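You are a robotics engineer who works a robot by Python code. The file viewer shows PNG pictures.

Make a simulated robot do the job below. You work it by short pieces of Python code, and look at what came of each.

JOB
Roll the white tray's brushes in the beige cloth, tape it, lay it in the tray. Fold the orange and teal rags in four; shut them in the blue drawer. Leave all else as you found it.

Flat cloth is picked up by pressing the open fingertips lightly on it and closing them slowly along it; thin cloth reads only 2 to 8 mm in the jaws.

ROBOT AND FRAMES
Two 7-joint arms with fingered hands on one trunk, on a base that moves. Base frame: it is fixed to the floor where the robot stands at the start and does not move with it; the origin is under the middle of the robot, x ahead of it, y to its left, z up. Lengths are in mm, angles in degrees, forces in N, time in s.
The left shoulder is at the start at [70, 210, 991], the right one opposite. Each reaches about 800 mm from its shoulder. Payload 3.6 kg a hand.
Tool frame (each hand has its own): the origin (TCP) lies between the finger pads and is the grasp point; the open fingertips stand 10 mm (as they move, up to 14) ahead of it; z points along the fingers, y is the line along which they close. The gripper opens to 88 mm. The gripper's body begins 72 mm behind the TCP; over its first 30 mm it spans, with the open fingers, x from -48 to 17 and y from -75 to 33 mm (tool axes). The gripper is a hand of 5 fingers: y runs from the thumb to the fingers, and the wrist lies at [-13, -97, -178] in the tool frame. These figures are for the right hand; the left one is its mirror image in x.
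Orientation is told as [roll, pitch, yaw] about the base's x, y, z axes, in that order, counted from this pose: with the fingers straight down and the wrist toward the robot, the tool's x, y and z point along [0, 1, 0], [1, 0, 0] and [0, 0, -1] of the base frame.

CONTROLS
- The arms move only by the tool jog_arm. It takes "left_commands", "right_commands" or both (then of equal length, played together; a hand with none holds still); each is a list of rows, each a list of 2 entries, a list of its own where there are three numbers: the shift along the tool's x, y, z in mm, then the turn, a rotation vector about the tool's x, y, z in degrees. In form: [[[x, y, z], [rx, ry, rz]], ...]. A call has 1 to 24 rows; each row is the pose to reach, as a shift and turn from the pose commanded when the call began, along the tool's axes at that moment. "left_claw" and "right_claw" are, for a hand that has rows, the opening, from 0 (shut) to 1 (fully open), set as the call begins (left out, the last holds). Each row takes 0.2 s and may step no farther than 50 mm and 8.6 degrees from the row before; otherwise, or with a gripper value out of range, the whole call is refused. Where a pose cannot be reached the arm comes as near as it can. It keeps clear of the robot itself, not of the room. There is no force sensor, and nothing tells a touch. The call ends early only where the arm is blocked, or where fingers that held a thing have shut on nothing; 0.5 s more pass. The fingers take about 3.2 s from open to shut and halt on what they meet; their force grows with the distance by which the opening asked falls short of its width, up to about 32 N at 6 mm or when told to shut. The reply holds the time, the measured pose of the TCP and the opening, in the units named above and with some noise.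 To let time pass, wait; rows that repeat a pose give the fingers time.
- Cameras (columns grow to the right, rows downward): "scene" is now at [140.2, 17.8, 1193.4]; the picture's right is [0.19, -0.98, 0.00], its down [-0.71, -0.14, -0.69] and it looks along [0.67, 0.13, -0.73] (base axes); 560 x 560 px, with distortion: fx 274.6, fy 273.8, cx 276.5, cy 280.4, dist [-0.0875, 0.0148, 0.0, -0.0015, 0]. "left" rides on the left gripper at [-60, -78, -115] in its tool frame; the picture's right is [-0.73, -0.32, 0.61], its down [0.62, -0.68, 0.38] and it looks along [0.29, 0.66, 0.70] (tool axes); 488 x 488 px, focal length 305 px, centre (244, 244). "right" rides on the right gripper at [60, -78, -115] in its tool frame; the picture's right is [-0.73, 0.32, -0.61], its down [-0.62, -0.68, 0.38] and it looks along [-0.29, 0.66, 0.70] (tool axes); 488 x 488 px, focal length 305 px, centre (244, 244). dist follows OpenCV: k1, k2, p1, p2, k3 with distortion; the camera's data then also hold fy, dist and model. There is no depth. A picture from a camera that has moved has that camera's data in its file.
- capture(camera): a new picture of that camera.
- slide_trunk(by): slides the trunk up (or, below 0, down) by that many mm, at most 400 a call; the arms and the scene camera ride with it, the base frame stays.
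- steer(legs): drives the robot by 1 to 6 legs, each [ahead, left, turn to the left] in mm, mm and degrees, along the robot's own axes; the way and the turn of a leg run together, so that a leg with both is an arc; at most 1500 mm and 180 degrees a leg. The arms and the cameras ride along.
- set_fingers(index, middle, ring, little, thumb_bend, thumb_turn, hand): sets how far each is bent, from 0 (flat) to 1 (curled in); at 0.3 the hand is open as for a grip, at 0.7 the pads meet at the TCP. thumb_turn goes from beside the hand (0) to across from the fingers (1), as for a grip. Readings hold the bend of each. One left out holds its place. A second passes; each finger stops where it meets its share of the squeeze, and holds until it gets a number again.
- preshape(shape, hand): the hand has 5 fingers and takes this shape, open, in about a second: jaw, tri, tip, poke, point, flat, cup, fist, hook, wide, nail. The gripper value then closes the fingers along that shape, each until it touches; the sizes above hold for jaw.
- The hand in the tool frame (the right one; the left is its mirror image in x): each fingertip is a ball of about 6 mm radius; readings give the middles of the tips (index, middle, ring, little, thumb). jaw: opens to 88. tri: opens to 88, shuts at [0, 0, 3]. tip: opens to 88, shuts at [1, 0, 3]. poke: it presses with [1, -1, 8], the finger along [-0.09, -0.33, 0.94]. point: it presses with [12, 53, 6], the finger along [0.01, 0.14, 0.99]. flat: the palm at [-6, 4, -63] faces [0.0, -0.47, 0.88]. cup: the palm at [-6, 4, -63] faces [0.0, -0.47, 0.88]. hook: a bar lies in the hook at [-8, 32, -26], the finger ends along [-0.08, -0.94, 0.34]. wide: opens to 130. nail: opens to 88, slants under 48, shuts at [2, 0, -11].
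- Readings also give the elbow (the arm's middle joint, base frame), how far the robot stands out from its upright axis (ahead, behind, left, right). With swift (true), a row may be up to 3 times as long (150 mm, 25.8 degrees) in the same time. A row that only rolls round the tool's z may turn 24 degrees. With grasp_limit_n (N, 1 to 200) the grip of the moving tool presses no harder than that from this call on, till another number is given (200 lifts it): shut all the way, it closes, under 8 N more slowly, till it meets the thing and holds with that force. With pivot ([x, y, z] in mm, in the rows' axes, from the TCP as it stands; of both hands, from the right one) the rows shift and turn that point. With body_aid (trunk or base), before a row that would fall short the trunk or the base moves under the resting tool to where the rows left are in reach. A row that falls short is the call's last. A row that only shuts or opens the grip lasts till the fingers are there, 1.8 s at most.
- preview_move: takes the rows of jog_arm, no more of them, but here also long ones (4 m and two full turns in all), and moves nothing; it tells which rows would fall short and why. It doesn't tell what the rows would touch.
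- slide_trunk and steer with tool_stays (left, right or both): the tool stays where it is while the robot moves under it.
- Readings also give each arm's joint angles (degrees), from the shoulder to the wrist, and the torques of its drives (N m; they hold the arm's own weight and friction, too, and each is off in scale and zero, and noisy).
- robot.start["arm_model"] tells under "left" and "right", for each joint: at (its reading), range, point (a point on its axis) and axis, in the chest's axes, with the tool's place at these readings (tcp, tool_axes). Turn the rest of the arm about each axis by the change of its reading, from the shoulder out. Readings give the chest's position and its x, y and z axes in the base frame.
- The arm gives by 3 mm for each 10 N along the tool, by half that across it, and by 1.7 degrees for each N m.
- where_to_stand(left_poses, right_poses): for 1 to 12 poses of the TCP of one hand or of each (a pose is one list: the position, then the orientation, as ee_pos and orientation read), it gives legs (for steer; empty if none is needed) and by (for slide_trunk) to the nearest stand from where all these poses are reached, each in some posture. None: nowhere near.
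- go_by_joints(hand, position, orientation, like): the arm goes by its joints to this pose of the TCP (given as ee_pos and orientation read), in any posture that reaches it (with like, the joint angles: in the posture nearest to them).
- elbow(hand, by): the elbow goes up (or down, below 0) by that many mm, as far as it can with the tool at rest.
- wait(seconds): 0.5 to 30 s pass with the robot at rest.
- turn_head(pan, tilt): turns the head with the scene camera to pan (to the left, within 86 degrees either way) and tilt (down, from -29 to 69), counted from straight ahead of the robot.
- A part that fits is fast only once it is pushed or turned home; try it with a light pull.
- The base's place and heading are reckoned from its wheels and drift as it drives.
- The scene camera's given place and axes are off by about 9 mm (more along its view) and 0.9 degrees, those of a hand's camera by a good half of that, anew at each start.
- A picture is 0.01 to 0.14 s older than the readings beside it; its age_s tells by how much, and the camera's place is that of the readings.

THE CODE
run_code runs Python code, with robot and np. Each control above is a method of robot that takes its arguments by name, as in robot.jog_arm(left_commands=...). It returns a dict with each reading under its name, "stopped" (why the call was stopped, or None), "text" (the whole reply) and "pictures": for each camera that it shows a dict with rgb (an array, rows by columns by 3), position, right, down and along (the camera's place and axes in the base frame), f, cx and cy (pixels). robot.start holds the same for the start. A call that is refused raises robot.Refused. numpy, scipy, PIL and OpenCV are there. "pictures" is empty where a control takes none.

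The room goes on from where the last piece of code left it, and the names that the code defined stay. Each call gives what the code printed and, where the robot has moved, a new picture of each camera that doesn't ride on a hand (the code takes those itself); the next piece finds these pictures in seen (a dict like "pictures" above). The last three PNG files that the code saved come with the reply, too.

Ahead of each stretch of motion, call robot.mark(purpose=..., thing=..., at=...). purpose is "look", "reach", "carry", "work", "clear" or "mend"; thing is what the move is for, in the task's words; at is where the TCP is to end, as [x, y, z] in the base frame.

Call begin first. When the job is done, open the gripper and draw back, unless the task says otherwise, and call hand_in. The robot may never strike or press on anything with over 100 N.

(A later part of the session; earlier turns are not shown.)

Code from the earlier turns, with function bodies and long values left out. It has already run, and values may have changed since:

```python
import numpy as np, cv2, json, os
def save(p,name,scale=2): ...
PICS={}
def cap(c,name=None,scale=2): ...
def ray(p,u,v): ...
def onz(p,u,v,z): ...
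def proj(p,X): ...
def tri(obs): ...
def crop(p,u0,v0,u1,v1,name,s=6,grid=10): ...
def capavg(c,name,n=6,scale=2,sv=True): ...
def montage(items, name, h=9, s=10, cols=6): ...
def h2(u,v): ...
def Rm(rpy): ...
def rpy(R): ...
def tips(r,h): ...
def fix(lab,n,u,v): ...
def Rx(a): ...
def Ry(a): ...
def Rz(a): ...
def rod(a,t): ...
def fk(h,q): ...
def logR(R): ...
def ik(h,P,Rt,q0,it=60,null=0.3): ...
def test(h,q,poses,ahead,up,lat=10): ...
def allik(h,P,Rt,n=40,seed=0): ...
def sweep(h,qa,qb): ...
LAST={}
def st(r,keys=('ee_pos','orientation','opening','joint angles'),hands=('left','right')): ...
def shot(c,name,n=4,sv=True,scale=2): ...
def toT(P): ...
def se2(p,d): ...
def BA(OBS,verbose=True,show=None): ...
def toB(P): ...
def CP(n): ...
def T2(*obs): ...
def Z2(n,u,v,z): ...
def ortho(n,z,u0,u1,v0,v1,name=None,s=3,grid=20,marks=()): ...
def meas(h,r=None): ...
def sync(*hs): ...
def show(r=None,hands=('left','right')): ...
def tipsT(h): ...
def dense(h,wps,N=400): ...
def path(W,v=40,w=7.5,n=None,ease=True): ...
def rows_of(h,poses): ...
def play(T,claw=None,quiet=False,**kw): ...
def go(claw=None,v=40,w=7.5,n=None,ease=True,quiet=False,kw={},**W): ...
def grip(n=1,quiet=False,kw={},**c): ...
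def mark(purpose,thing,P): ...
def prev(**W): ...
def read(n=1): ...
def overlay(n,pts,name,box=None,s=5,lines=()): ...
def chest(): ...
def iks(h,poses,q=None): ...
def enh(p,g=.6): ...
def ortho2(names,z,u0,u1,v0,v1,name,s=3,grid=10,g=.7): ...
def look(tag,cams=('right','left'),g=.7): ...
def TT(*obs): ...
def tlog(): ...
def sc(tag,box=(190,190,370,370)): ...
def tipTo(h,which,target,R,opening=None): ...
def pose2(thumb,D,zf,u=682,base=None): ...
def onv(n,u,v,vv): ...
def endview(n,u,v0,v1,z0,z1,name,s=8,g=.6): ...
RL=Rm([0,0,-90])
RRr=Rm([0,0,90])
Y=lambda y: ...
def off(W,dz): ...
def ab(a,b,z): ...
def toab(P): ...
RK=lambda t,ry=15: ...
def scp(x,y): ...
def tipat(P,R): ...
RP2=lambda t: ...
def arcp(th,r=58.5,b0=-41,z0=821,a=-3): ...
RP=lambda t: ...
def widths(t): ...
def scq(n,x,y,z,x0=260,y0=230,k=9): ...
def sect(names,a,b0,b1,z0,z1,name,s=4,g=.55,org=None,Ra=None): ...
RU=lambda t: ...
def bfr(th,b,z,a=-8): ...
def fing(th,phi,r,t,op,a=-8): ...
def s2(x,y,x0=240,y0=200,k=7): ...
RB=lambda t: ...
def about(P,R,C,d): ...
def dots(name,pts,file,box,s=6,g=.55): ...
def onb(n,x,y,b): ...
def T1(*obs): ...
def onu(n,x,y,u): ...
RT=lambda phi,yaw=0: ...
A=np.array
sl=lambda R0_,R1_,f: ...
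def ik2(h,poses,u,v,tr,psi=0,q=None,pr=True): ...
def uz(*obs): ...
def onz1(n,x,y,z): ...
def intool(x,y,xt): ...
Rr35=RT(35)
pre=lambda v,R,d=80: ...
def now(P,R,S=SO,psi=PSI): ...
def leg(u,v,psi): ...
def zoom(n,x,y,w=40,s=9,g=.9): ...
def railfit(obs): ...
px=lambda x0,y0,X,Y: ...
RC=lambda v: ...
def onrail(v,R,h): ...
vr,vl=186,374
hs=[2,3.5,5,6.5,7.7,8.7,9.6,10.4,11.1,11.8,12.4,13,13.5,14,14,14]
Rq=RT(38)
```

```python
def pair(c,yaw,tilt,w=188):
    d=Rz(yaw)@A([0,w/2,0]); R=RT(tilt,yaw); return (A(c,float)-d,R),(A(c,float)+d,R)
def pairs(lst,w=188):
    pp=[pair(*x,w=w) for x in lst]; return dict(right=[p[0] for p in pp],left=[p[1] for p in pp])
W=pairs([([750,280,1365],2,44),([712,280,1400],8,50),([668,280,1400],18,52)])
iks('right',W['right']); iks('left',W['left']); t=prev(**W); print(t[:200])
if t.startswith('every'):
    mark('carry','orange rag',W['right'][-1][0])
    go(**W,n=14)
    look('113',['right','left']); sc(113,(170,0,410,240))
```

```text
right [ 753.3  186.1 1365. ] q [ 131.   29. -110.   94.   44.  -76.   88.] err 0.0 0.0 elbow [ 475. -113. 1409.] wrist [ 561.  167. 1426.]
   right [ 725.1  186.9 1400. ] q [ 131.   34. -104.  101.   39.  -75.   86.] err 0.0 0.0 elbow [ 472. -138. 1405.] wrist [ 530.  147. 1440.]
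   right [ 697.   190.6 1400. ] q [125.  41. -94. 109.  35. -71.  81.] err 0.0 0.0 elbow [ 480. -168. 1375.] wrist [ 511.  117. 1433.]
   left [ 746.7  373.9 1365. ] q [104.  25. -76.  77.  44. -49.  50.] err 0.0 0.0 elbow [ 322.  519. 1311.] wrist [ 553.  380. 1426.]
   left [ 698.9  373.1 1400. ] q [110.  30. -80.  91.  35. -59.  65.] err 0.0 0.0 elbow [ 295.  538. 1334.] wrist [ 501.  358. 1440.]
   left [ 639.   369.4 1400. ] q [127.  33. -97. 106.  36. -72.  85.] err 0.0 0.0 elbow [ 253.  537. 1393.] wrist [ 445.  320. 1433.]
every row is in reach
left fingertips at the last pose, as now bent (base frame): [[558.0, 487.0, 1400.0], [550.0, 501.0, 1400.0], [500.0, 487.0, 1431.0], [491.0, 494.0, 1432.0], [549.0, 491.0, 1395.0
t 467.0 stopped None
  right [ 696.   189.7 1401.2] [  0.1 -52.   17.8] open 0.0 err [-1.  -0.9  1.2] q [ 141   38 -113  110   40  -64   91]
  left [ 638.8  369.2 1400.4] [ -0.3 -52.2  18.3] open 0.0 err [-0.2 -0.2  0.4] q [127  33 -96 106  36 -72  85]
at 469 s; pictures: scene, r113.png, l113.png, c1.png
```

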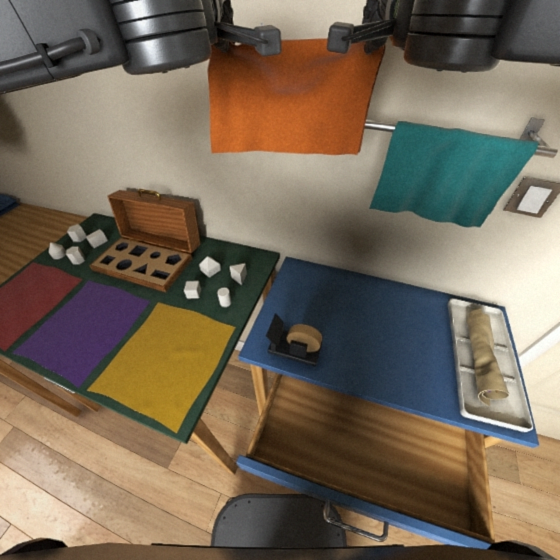

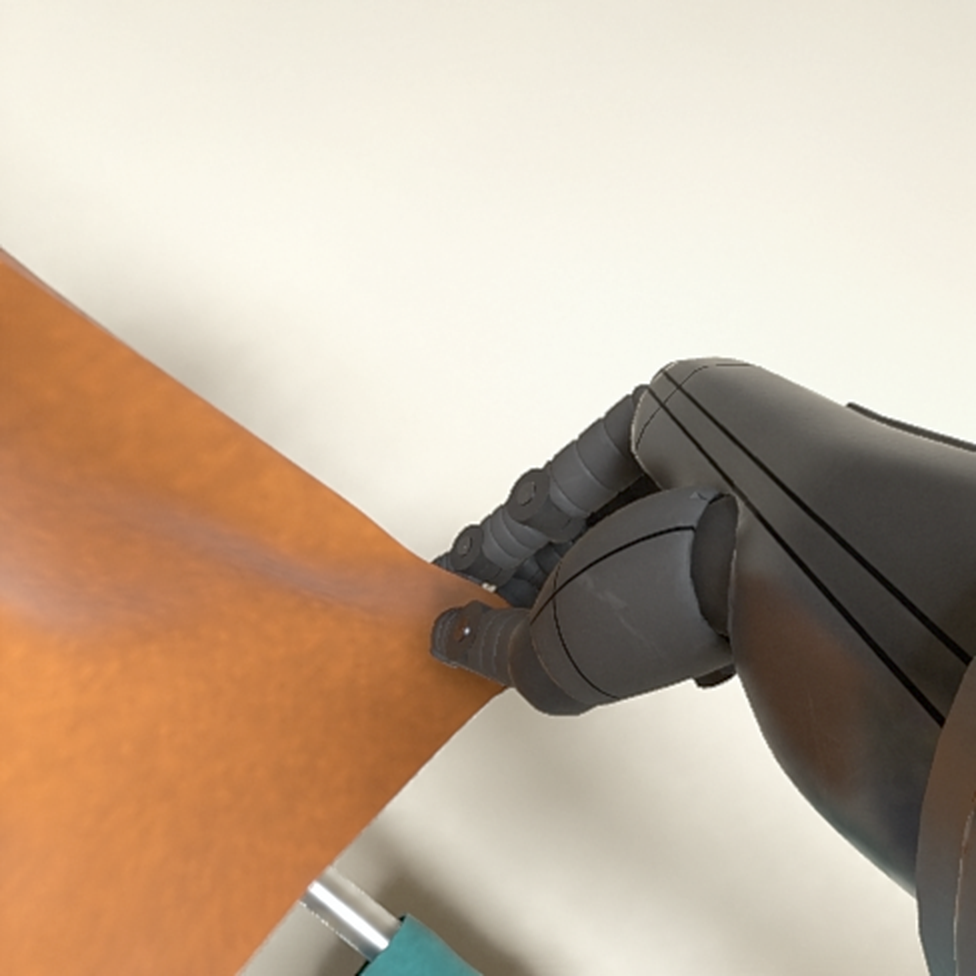

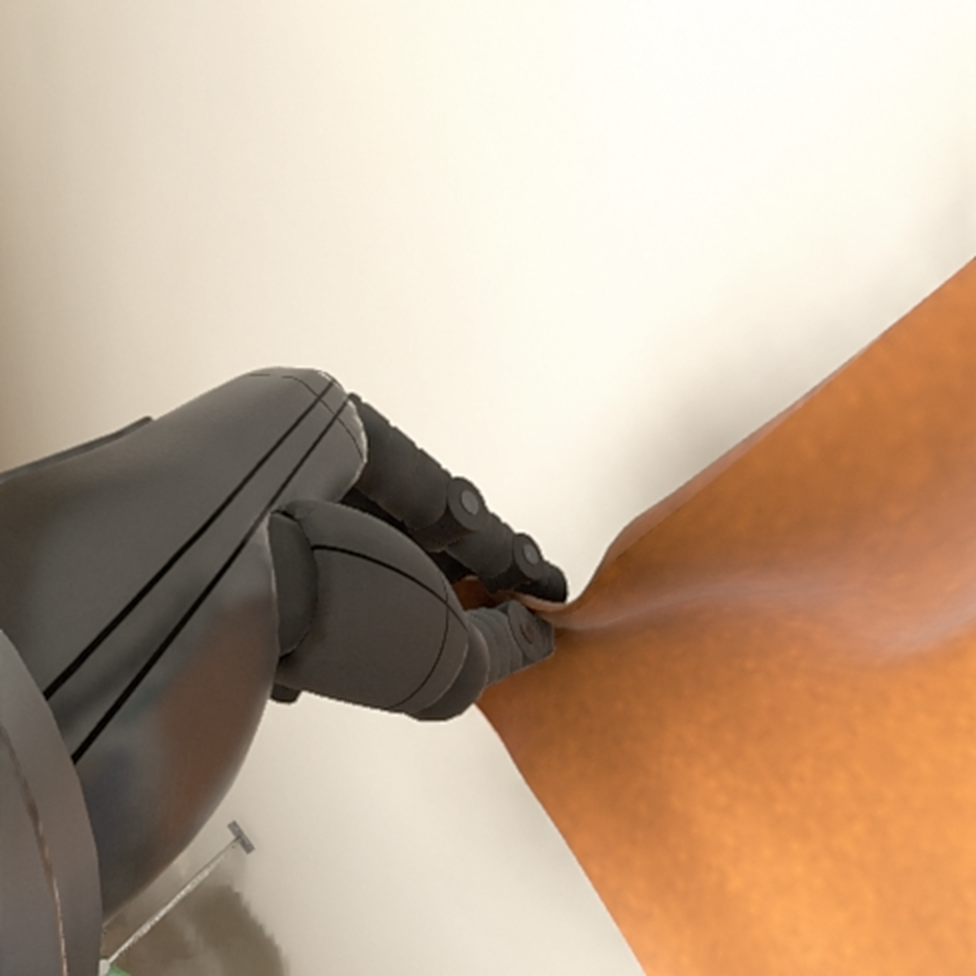

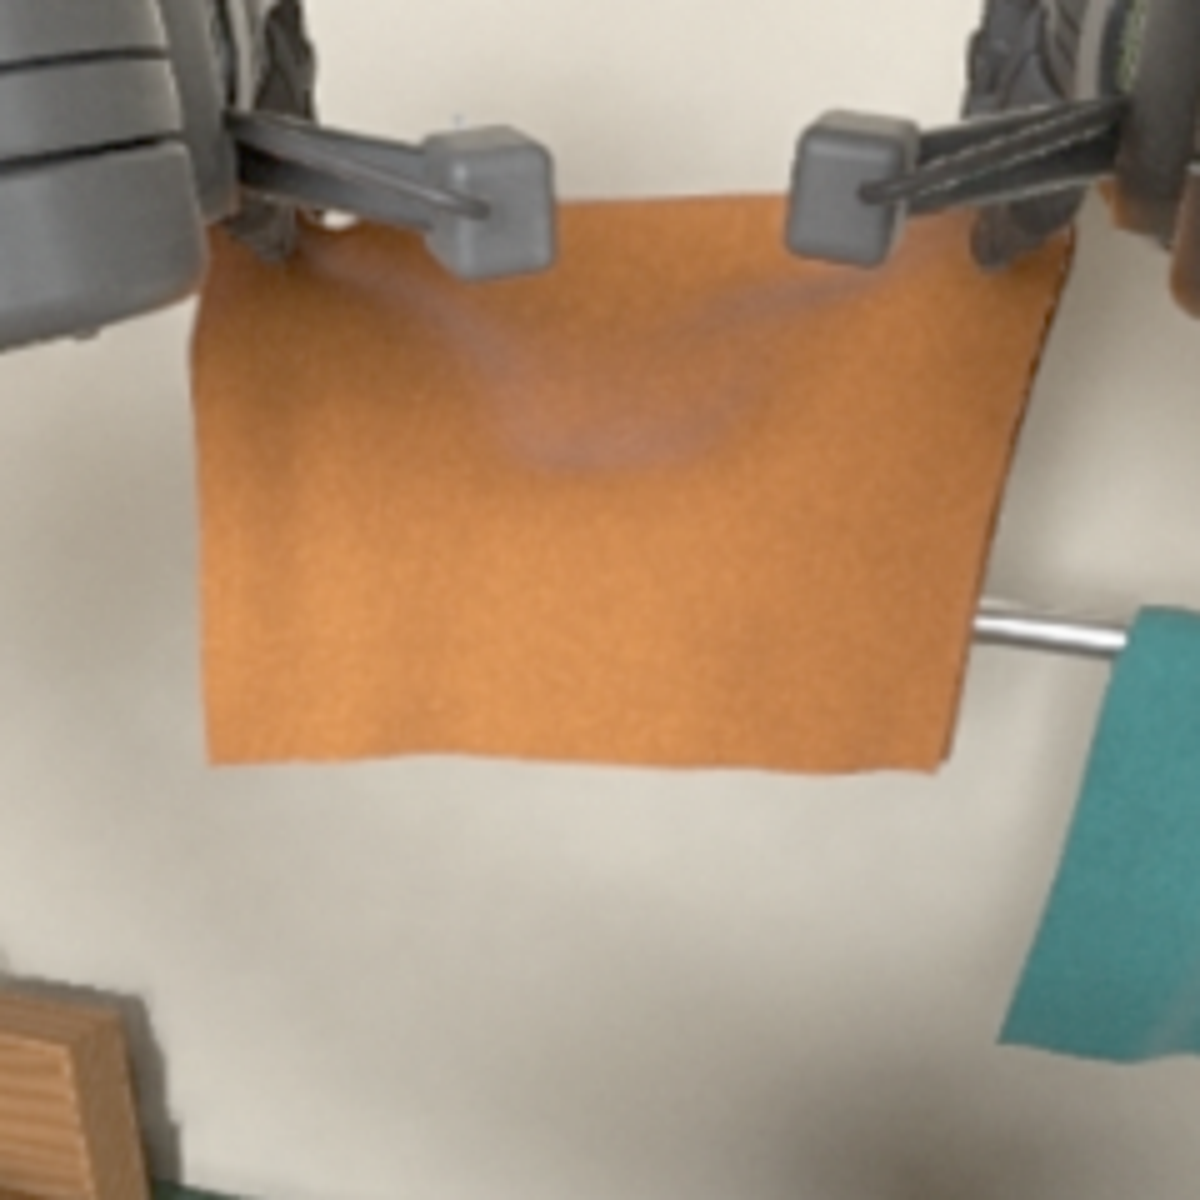

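```python
mark('carry','orange rag',A([540,-92,814.]))
L=leg(100,12,0); print(L)
r=robot.steer(legs=[L]); show(r)
r=robot.slide_trunk(by=-60); show(r); sync()
print(LAST['robot x, y, heading'],chest()[0])
shot('scene','s114',sv=False)
print([Z2('s114',x,y,799.5).round(0) for x,y in [(560,560)]])
W=pairs([([705,8,1200],0,50),([715,4,1060],0,44),([722,2,985],0,38)])
W2=pairs([([690,2,935],0,34),([625,2,868],0,25),([568,2,823],0,15),([540,2,814],0,12)])
WW={h:W[h]+W2[h] for h in W}
iks('right',WW['right']); iks('left',WW['left']); print(prev(**WW)[:200])
```

```text
[-10.5, -98.0, -18.9]
t 470.8 stopped None
  left [ 698.5   73.8 1400.1] [  0.1 -52.1  -1.2] open 0.0 err [  59.5 -295.6    0.1] q [127  33 -96 106  36 -72  84]
  right [ 694.3 -114.2 1401.2] [  0.2 -52.   -1.4] open 0.0 err [  -2.7 -304.8    1.2] q [ 141   38 -113  110   40  -64   91]
t 472.4 stopped None
  left [ 698.5   75.3 1340.3] [ -0.  -52.1  -1.1] open 0.0 err [  59.6 -294.1  -59.7] q [126  33 -96 106  36 -72  84]
  right [ 694.1 -112.5 1341.5] [  0.1 -52.   -1.3] open 0.0 err [  -2.9 -303.1  -58.5] q [ 141   38 -113  110   40  -64   92]
[89.9, 26.0, 11.6] [  99.3    9.  1172.1]
[array([778.,   3., 800.])]
   right [ 705.  -86. 1200.] q [105.  39. -94. 117.  16. -77.  90.] err 0.0 0.0 elbow [ 412. -376. 1236.] wrist [ 506.  -99. 1240.]
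   right [ 715.  -90. 1060.] q [ 63.  36. -67. 114.  -4. -74.  73.] err 0.0 0.0 elbow [ 403. -364. 1061.] wrist [ 522. -103. 1121.]
   right [722. -92. 985.] q [ 41.  27. -48. 108. -10. -67.  57.] err 0.0 0.0 elbow [ 365. -322.  969.] wrist [ 536. -105. 1065.]
   right [690. -92. 935.] q [ 22.  15. -31. 111. -16. -63.  39.] err 0.0 0.0 elbow [ 300. -265.  902.] wrist [ 510. -105. 1028.]
   right [625. -92. 868.] q [  7.   9. -25. 117. -18. -64.  29.] err 0.0 0.0 elbow [ 227. -235.  872.] wrist [ 462. -105.  988.]
   right [568. -92. 823.] q [ -2.   5. -23. 121. -17. -69.  24.] err 0.0 0.0 elbow [ 180. -218.  865.] wrist [ 428. -105.  970.]
   right [540. -92. 814.] q [ -7.   3. -22. 124. -17. -71.  21.] err 0.0 0.0 elbow [ 155. -209.  864.] wrist [ 408. -105.  968.]
   left [ 705.  102. 1200.] q [105.  40. -94. 117.  16. -77.  90.] err 0.0 0.0 elbow [ 414.  392. 1236.] wrist [ 507.  115. 1240.]
   left [ 715.   98. 1060.] q [ 62.  35. -66. 114.  -5. -75.  72.] err 0.0 0.0 elbow [ 408.  372. 1056.] wrist [ 522.  111. 1121.]
   left [722.  96. 985.] q [ 38.  22. -44. 108. -13. -67.  52.] err 0.0 0.0 elbow [363. 316. 955.] wrist [ 536.  109. 1065.]
   left [690.  96. 935.] q [ 20.  11. -29. 111. -19. -63.  36.] err 0.0 0.0 elbow [298. 260. 896.] wrist [ 510.  109. 1028.]
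   left [625.  96. 868.] q [  7.   7. -26. 117. -20. -64.  30.] err 0.0 0.0 elbow [229. 241. 871.] wrist [462. 109. 988.]
   left [568.  96. 823.] q [ -2.   3. -24. 120. -19. -69.  24.] err 0.0 0.0 elbow [181. 225. 865.] wrist [428. 109. 970.]
   left [540.  96. 814.] q [ -7.   2. -23. 124. -20. -71.  22.] err 0.0 0.0 elbow [157. 217. 864.] wrist [408. 109. 968.]
every row is in reach
left fingertips at the last pose, as now bent (base frame): [[515.0, 197.0, 810.0], [511.0, 213.0, 810.0], [490.0, 222.0, 867.0], [486.0, 231.0, 870.0], [505.0, 203.0, 811.0]]
ri
at 473 s; pictures: scene
```

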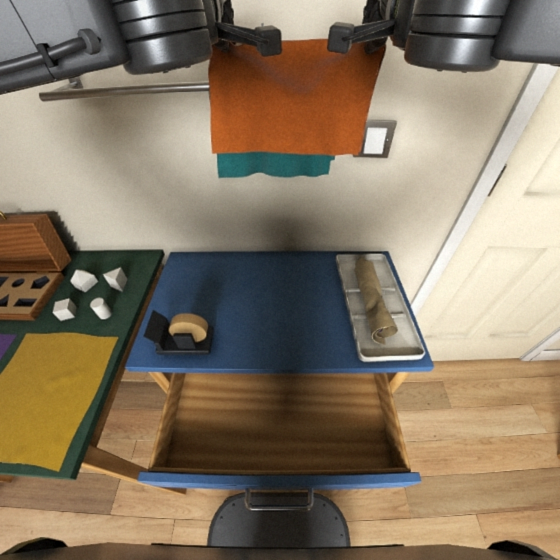

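```python
print([Z2('s114',2*x,2*y,799.5).round(0) for x,y in [(171,252),(388.5,251.5),(125.5,366),(433,366)]])
go(**W,n=14)
shot('scene','s115',sv=False); look('115',['right','left'])
crop(enh(PICS['s115']),180,150,380,350,'c1.png',5,0)
```

```text
[array([903., 351., 800.]), array([ 901., -344.,  800.]), array([512., 354., 800.]), array([ 510., -340.,  800.])]
t 476.7 stopped None
  right [723.1 -92.6 985.3] [  0.  -37.9  -0.1] open 0.0 err [ 1.1 -0.6  0.3] q [ 104   30 -127  109    7  -69  120]
  left [722.1  95.4 985.3] [ -0.1 -38.    0.1] open 0.0 err [ 0.1 -0.6  0.3] q [  94   33 -114  109    5  -72  109]
at 477 s; pictures: scene, r115.png, l115.png, c1.png
```

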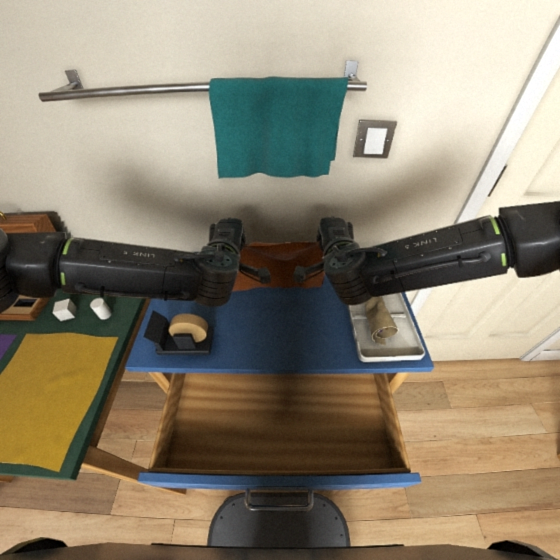

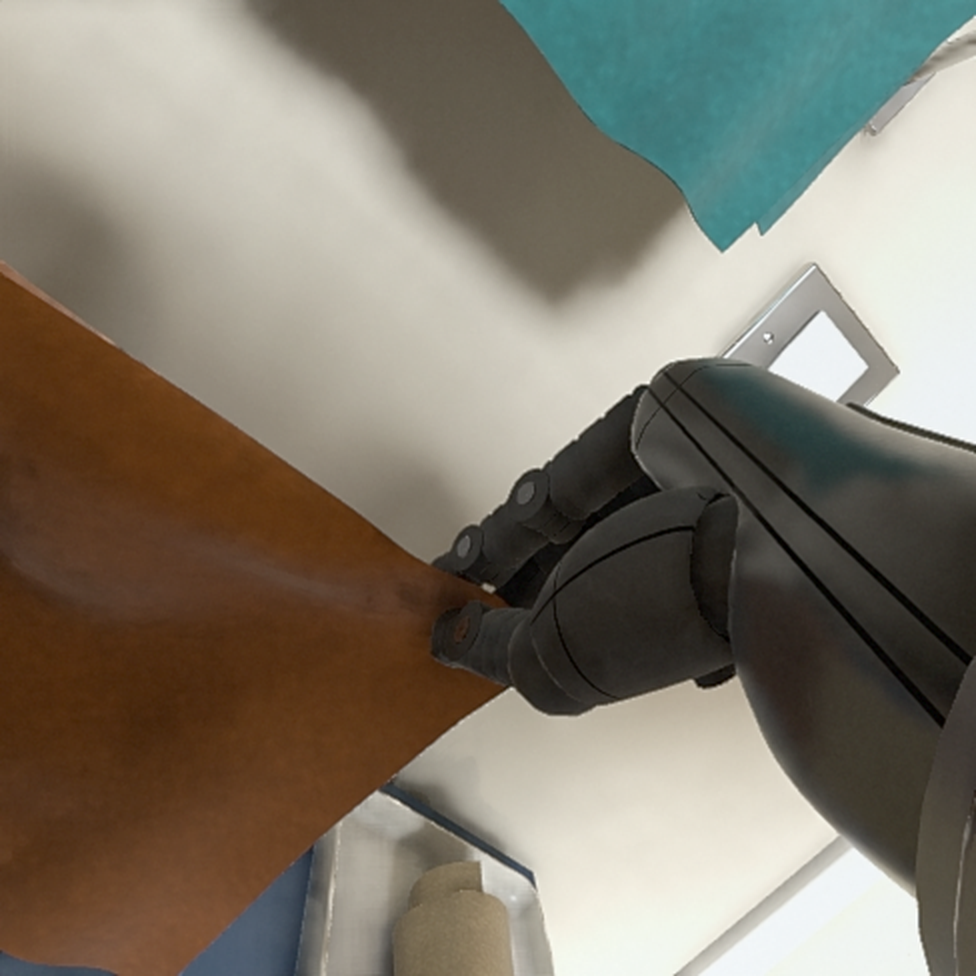

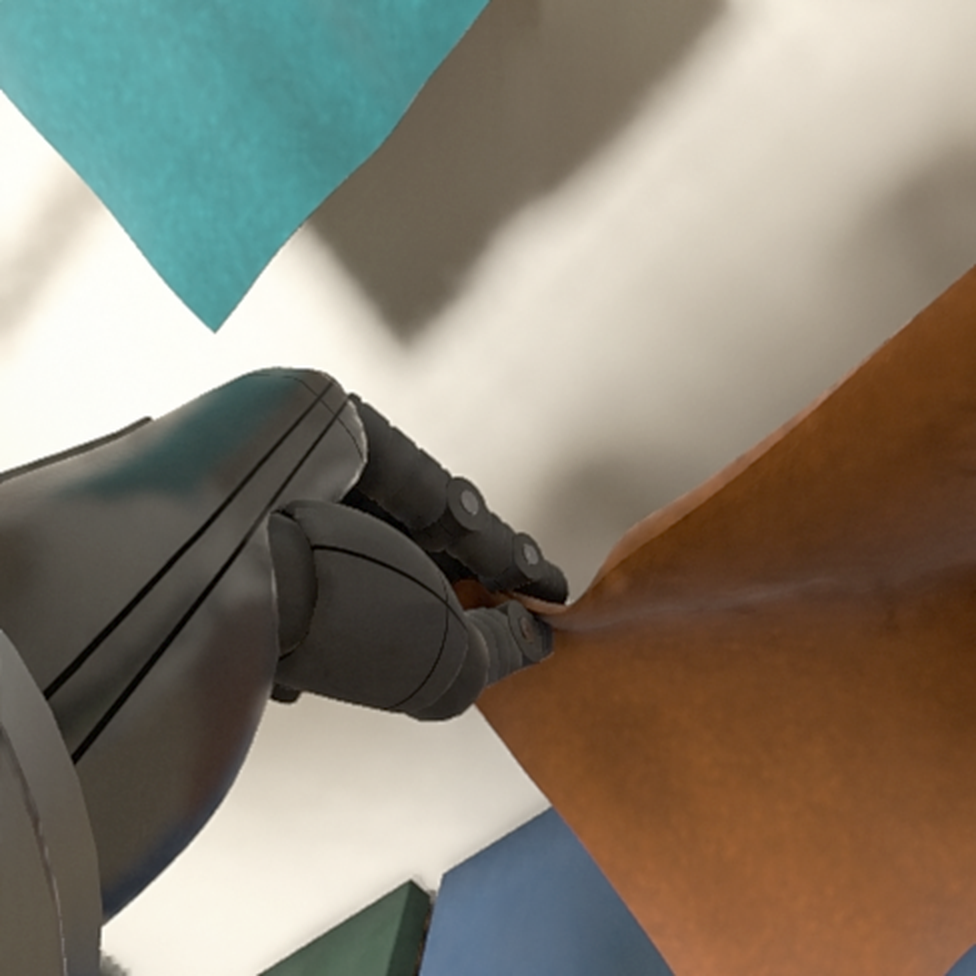

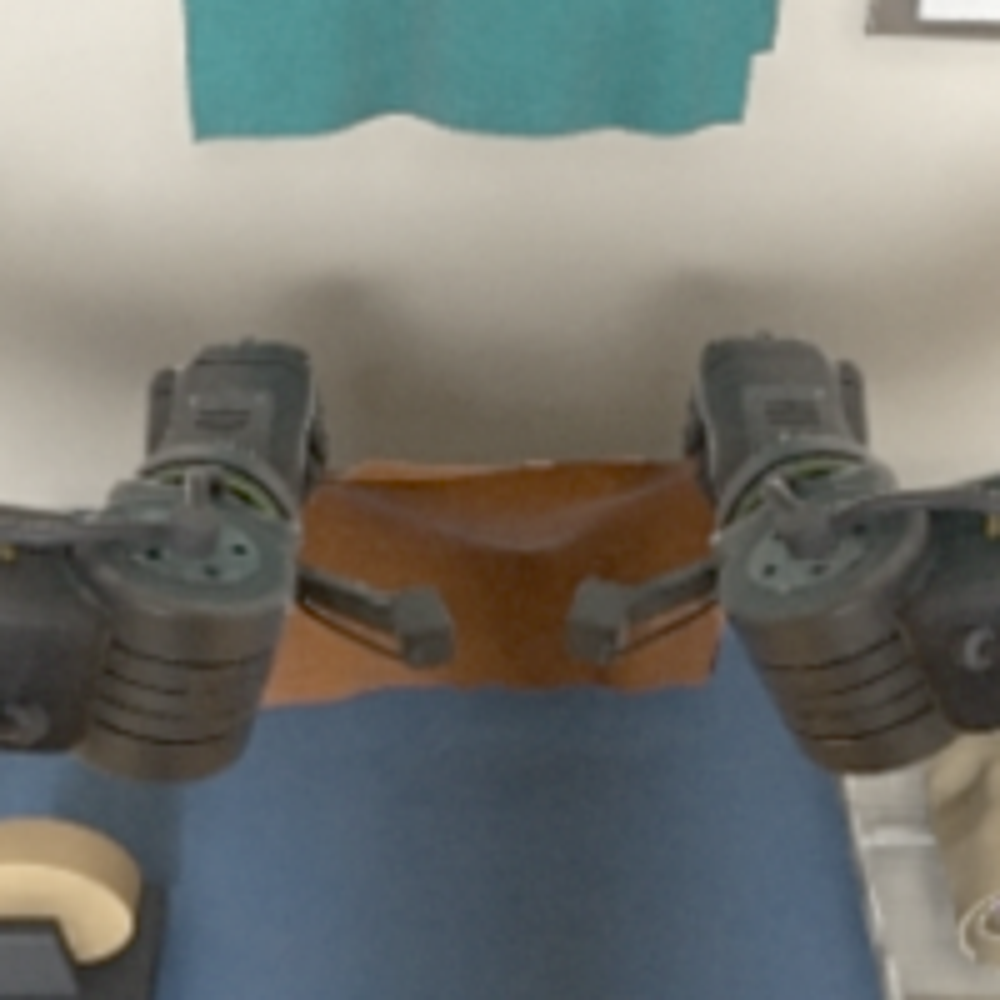

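```python
W2=pairs([([698,2,958],0,36),([662,2,925],0,33),([612,2,870],0,26),([566,2,825],0,18),([538,2,815],0,14)])
t=prev(**W2); print(t[:200])
if t.startswith('every'):
    go(**W2,n=16)
    shot('scene','s116',sv=False); look('116',['right','left'])
    crop(enh(PICS['s116']),180,220,380,420,'c1.png',5,0)
```

```text
every row is in reach
left fingertips at the last pose, as now bent (base frame): [[513.0, 197.0, 811.0], [510.0, 213.0, 811.0], [486.0, 221.0, 867.0], [482.0, 230.0, 871.0], [503.0, 203.0, 811.0]]
ri
t 480.8 stopped None
  right [538.5 -92.2 815.2] [  0.2 -14.2  -0.2] open 0.0 err [ 0.5 -0.2  0.2] q [  85   32 -131  125    8  -81  123]
  left [538.1  95.5 815.1] [  0.  -13.8   0. ] open 0.0 err [ 0.1 -0.5  0.1] q [  90   25 -136  125   12  -81  130]
at 481 s; pictures: scene, r116.png, l116.png, c1.png
```

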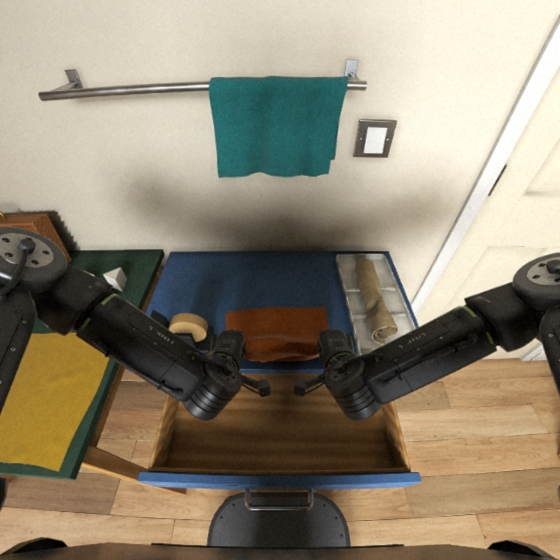

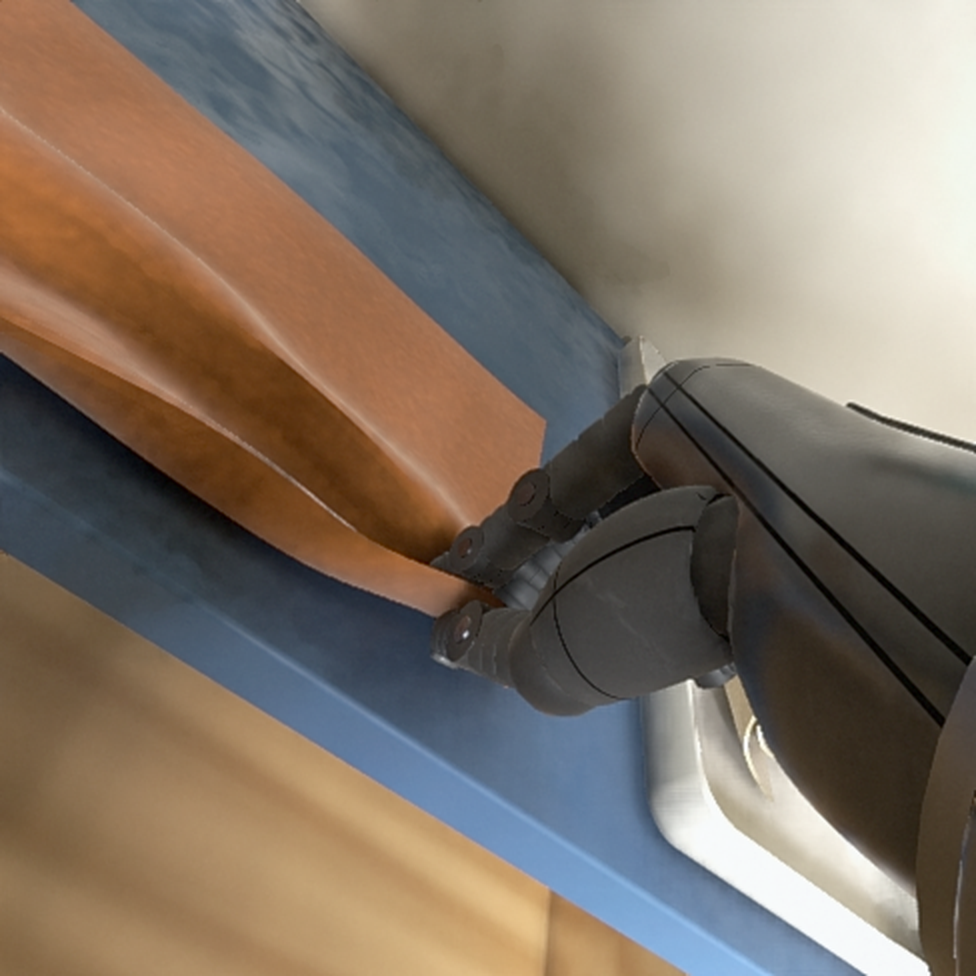

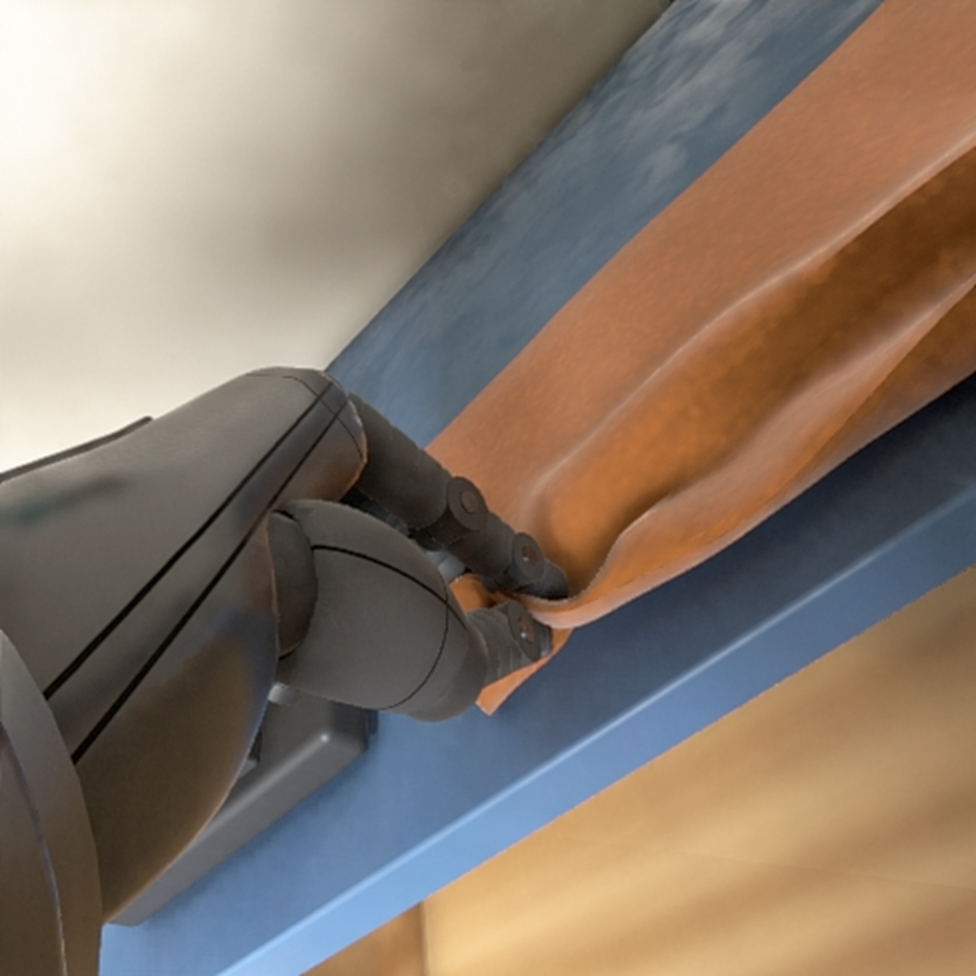

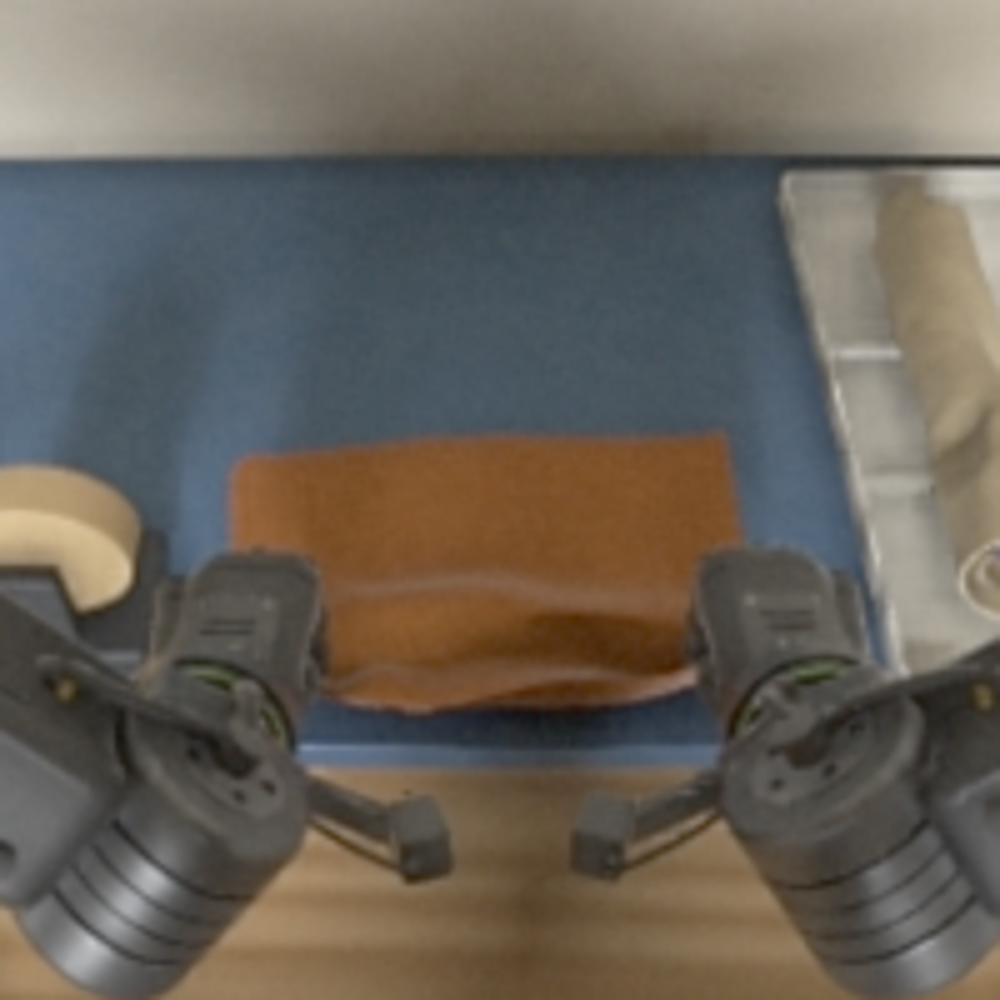

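```python
W3=pairs([([538,2,826],0,15),([548,2,868],0,22)])
mark('clear','orange rag',W3['right'][-1][0])
grip(left=22,right=22,quiet=True)
t=prev(**W3); print(t[:100])
go(**W3,n=6,claw={'left':55,'right':55})
shot('scene','s117',sv=False); look('117',['right','left'])
ortho2(['s117','r117','l117'],803,500,730,-150,160,'c1.png',s=2)
```

```text
left hand would fall short: row 2 (row 2: joint 3, 6 at its end (1 is at the shoulder); short by 21.
t 483.8 stopped None
  right [546.3 -92.9 856.6] [ -0.  -18.9   0.1] open 53.1 err [ -1.7  -0.9 -11.4] q [ 103   19 -146  130   13  -82  142]
  left [545.4  95.3 850.8] [ -0.4 -18.1   0. ] open 53.3 err [ -2.6  -0.7 -17.2] q [ 103   14 -147  129   16  -81  145]
at 484 s; pictures: scene, r117.png, l117.png, c1.png
```

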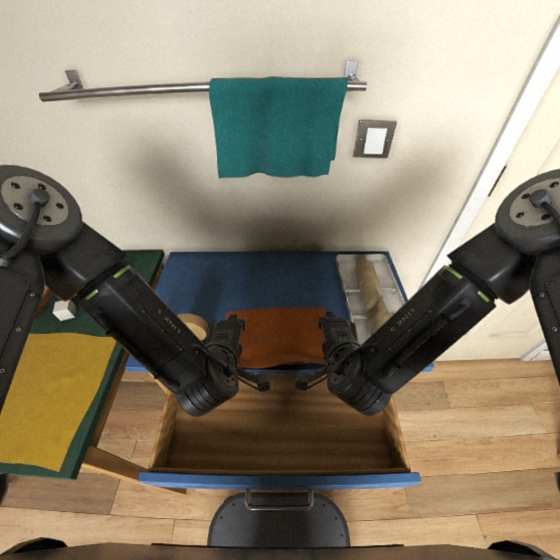

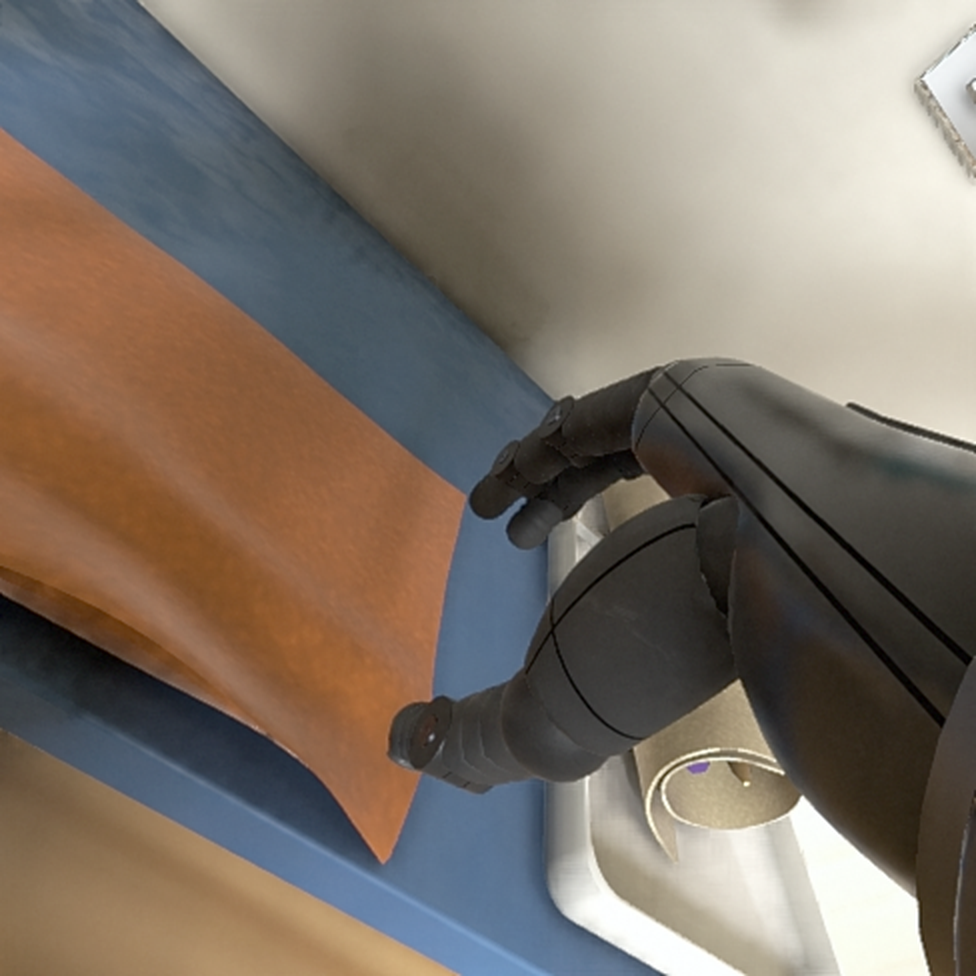

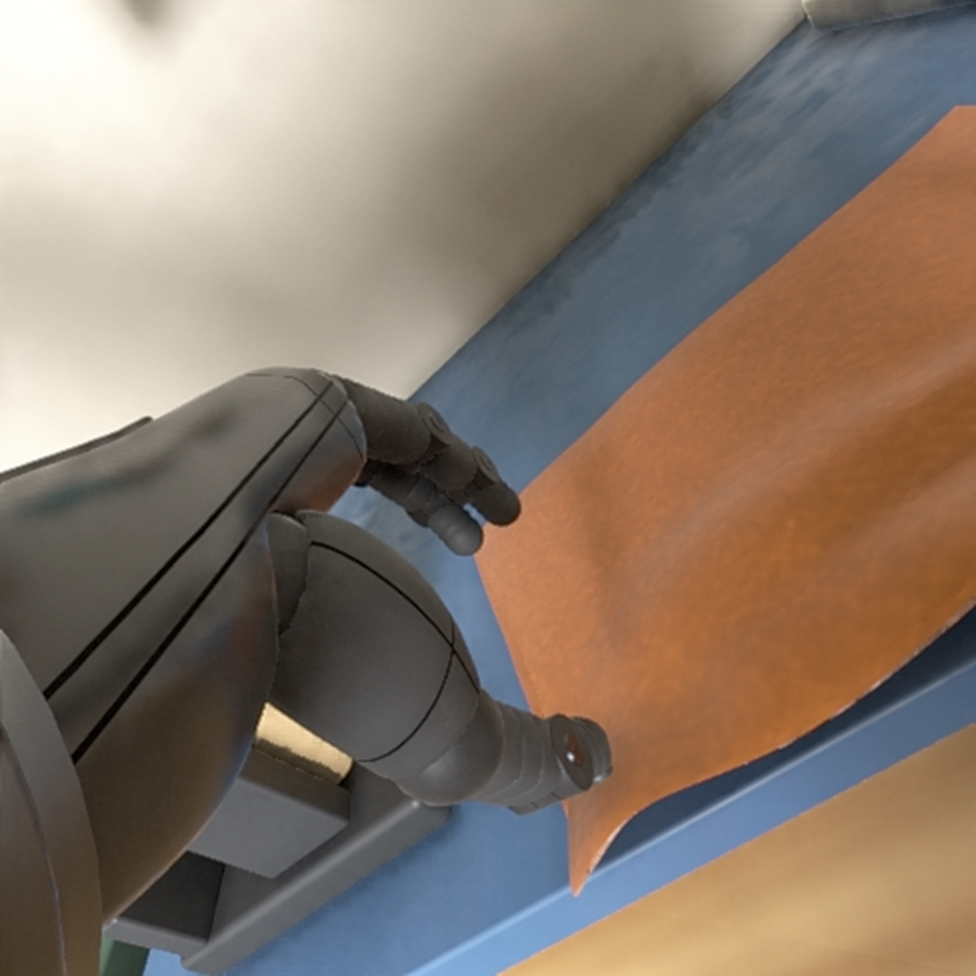

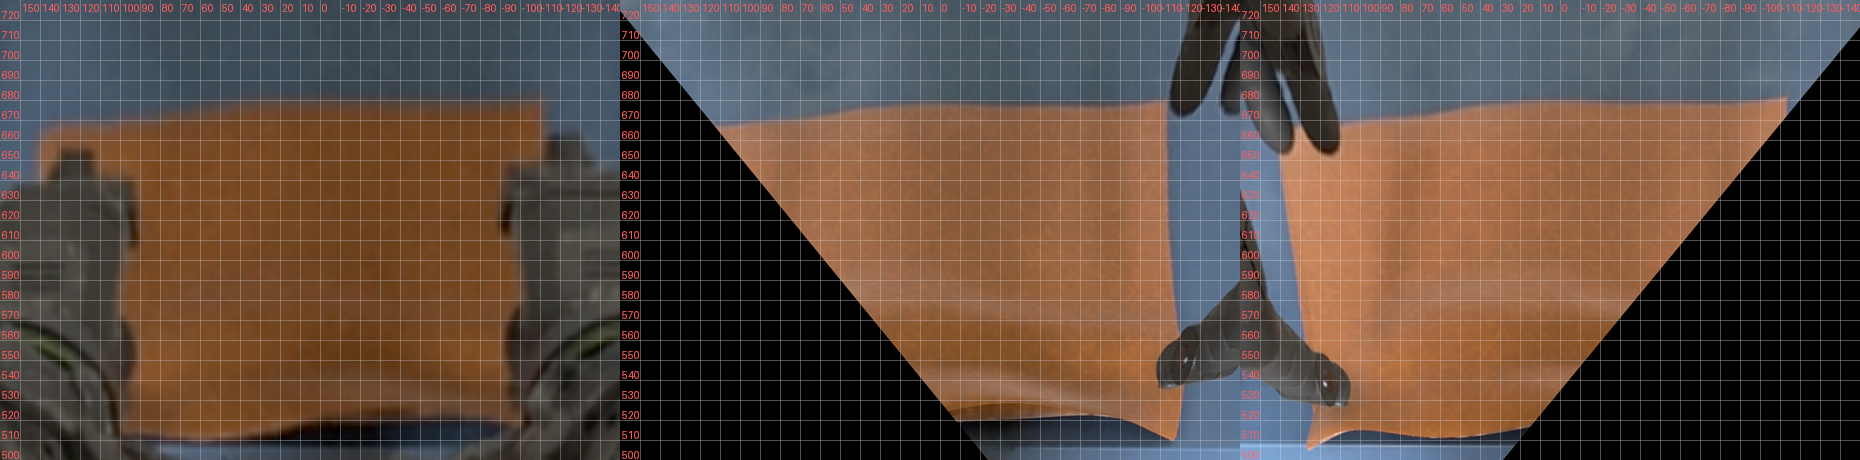

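```python
sync()
RRf=Rz(4)@Ry(-5)@RRr; RLn=Rz(4)@RL
print(rpy(RRf),RRf[:,2])
Wc=dict(right=[(A([590,-75,866.]),RT(15,25)),(A([640,-25,866.]),Rz(65)@RT(5)),(A([657,13,845.]),RRf)],
        left=[(A([552,80,860.]),RT(14,-22)),(A([545,40,862.]),Rz(-60)@RT(4)),(A([538,5,845.]),RLn)])
iks('right',Wc['right']); iks('left',Wc['left']); print(prev(**Wc)[:420])
print(toT(LAST['left_elbow']),toT(LAST['right_elbow']))
```

```text
[-5.  0. 94.] [ 0.1  0.  -1. ]
   right [590. -75. 866.] q [ 56.  48. -83. 121.  16. -54.  64.] err 0.0 0.0 elbow [ 354. -412. 1048.] wrist [ 469. -145. 1013.]
   right [640. -25. 866.] q [ 64.  34. -78.  90.  79. -46. -15.] err 0.0 0.0 elbow [ 411. -351. 1059.] wrist [ 604. -132. 1035.]
   right [657.  13. 845.] q [ 67.  19. -79.  67.  97. -58. -58.] err 0.0 0.0 elbow [ 444. -276. 1061.] wrist [ 661.  -84. 1023.]
   left [552.  80. 860.] q [ 52.  47. -84. 127.  10. -64.  70.] err 0.0 0.0 elbow [ 353.  424. 1036.] wrist [ 430.  143. 1009.]
   left [545.  40. 862.] q [ 60.  43. -81. 115.  55. -48.  15.] err 0.0 0.0 elbow [ 381.  407. 1054.] wrist [ 501.  141. 1033.]
   left [538.   5. 845.] q [ 63.  33. -84. 102.  80. -51. -23.] err 0.0 0.0 elbow [ 413.  363. 1053.] wrist [ 544.  103. 1023.]
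every row is in reach
left fingertips at the last pose, as now bent (base frame): [[528.0, 82.0, 841.0], [541.0, 84.0, 841.0], [544.0, 127.0, 892.0], [552.0, 130.0, 897.0], [516.0, 149.0, 843.0]]
right fingertips at the last pose, as now bent (base frame): [[624.0, 177.0, 843.0], [638.0, 181.0, 844.0], [657.0, 146.0, 896.0], [665.0, 147.0, 902.0], [649.0, 115.0, 845.0]]
[ 465.7  278.8 1218. ] [ 458.3 -285.6 1217. ]
at 484 s; pictures: scene
```

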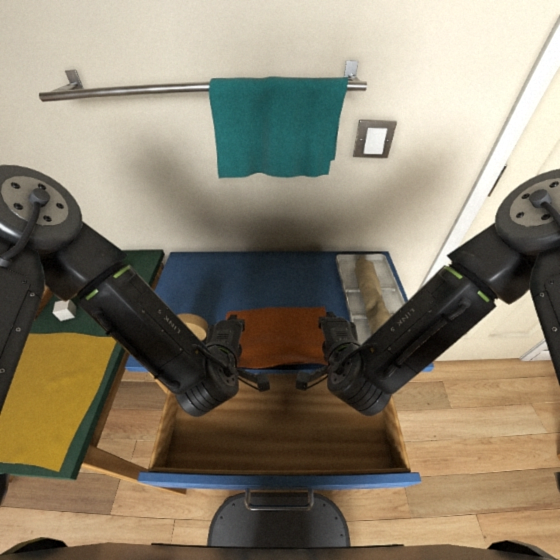

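```python
def zv(*obs):
    M=[];b=[]
    for n,x,y in obs:
        o,d=ray(CP(n),x,y); nn=A([d[2],-d[1]]); nn/=np.linalg.norm(nn); M.append(nn); b.append(nn@o[[1,2]])
    M=A(M);b=A(b); X=np.linalg.lstsq(M,b,rcond=None)[0]; return X.round(1),(M@X-b).round(1)
ortho2(['s107','s108','s114'],700,300,580,-280,-180,'c1.png',s=4)
print('r116',Z2('r116',548,900,700),Z2('r116',548,935,700),'l116',Z2('l116',422,910,700),Z2('l116',425,970,700))
print(CP('r116')['position'],CP('l116')['position'])
print('right junction',zv(('r116',*h2(548,915)),('s114',384,420),('s108',*h2(938,950))))
print('left junction',zv(('l116',*h2(423,940)),('s114',175,420),('s107',181,300)))
crop(enh(PICS['s114'],.7),130,360,430,490,'c2.png',5,10)
```

```text
r116 [ 545.5 -235.6  700. ] [ 533.1 -237.   700. ] l116 [547.6 247.8 700. ] [526.3 248.5 700. ]
[432.5 -31.2 912.7] [435.6  36.8 914.4]
right junction (array([-234.4,  701.2]), array([-0.5, -0.9,  1.4]))
left junction (array([246.6, 701.9]), array([ 0. ,  0.1, -0.2]))
at 484 s; pictures: c1.png, c2.png
```

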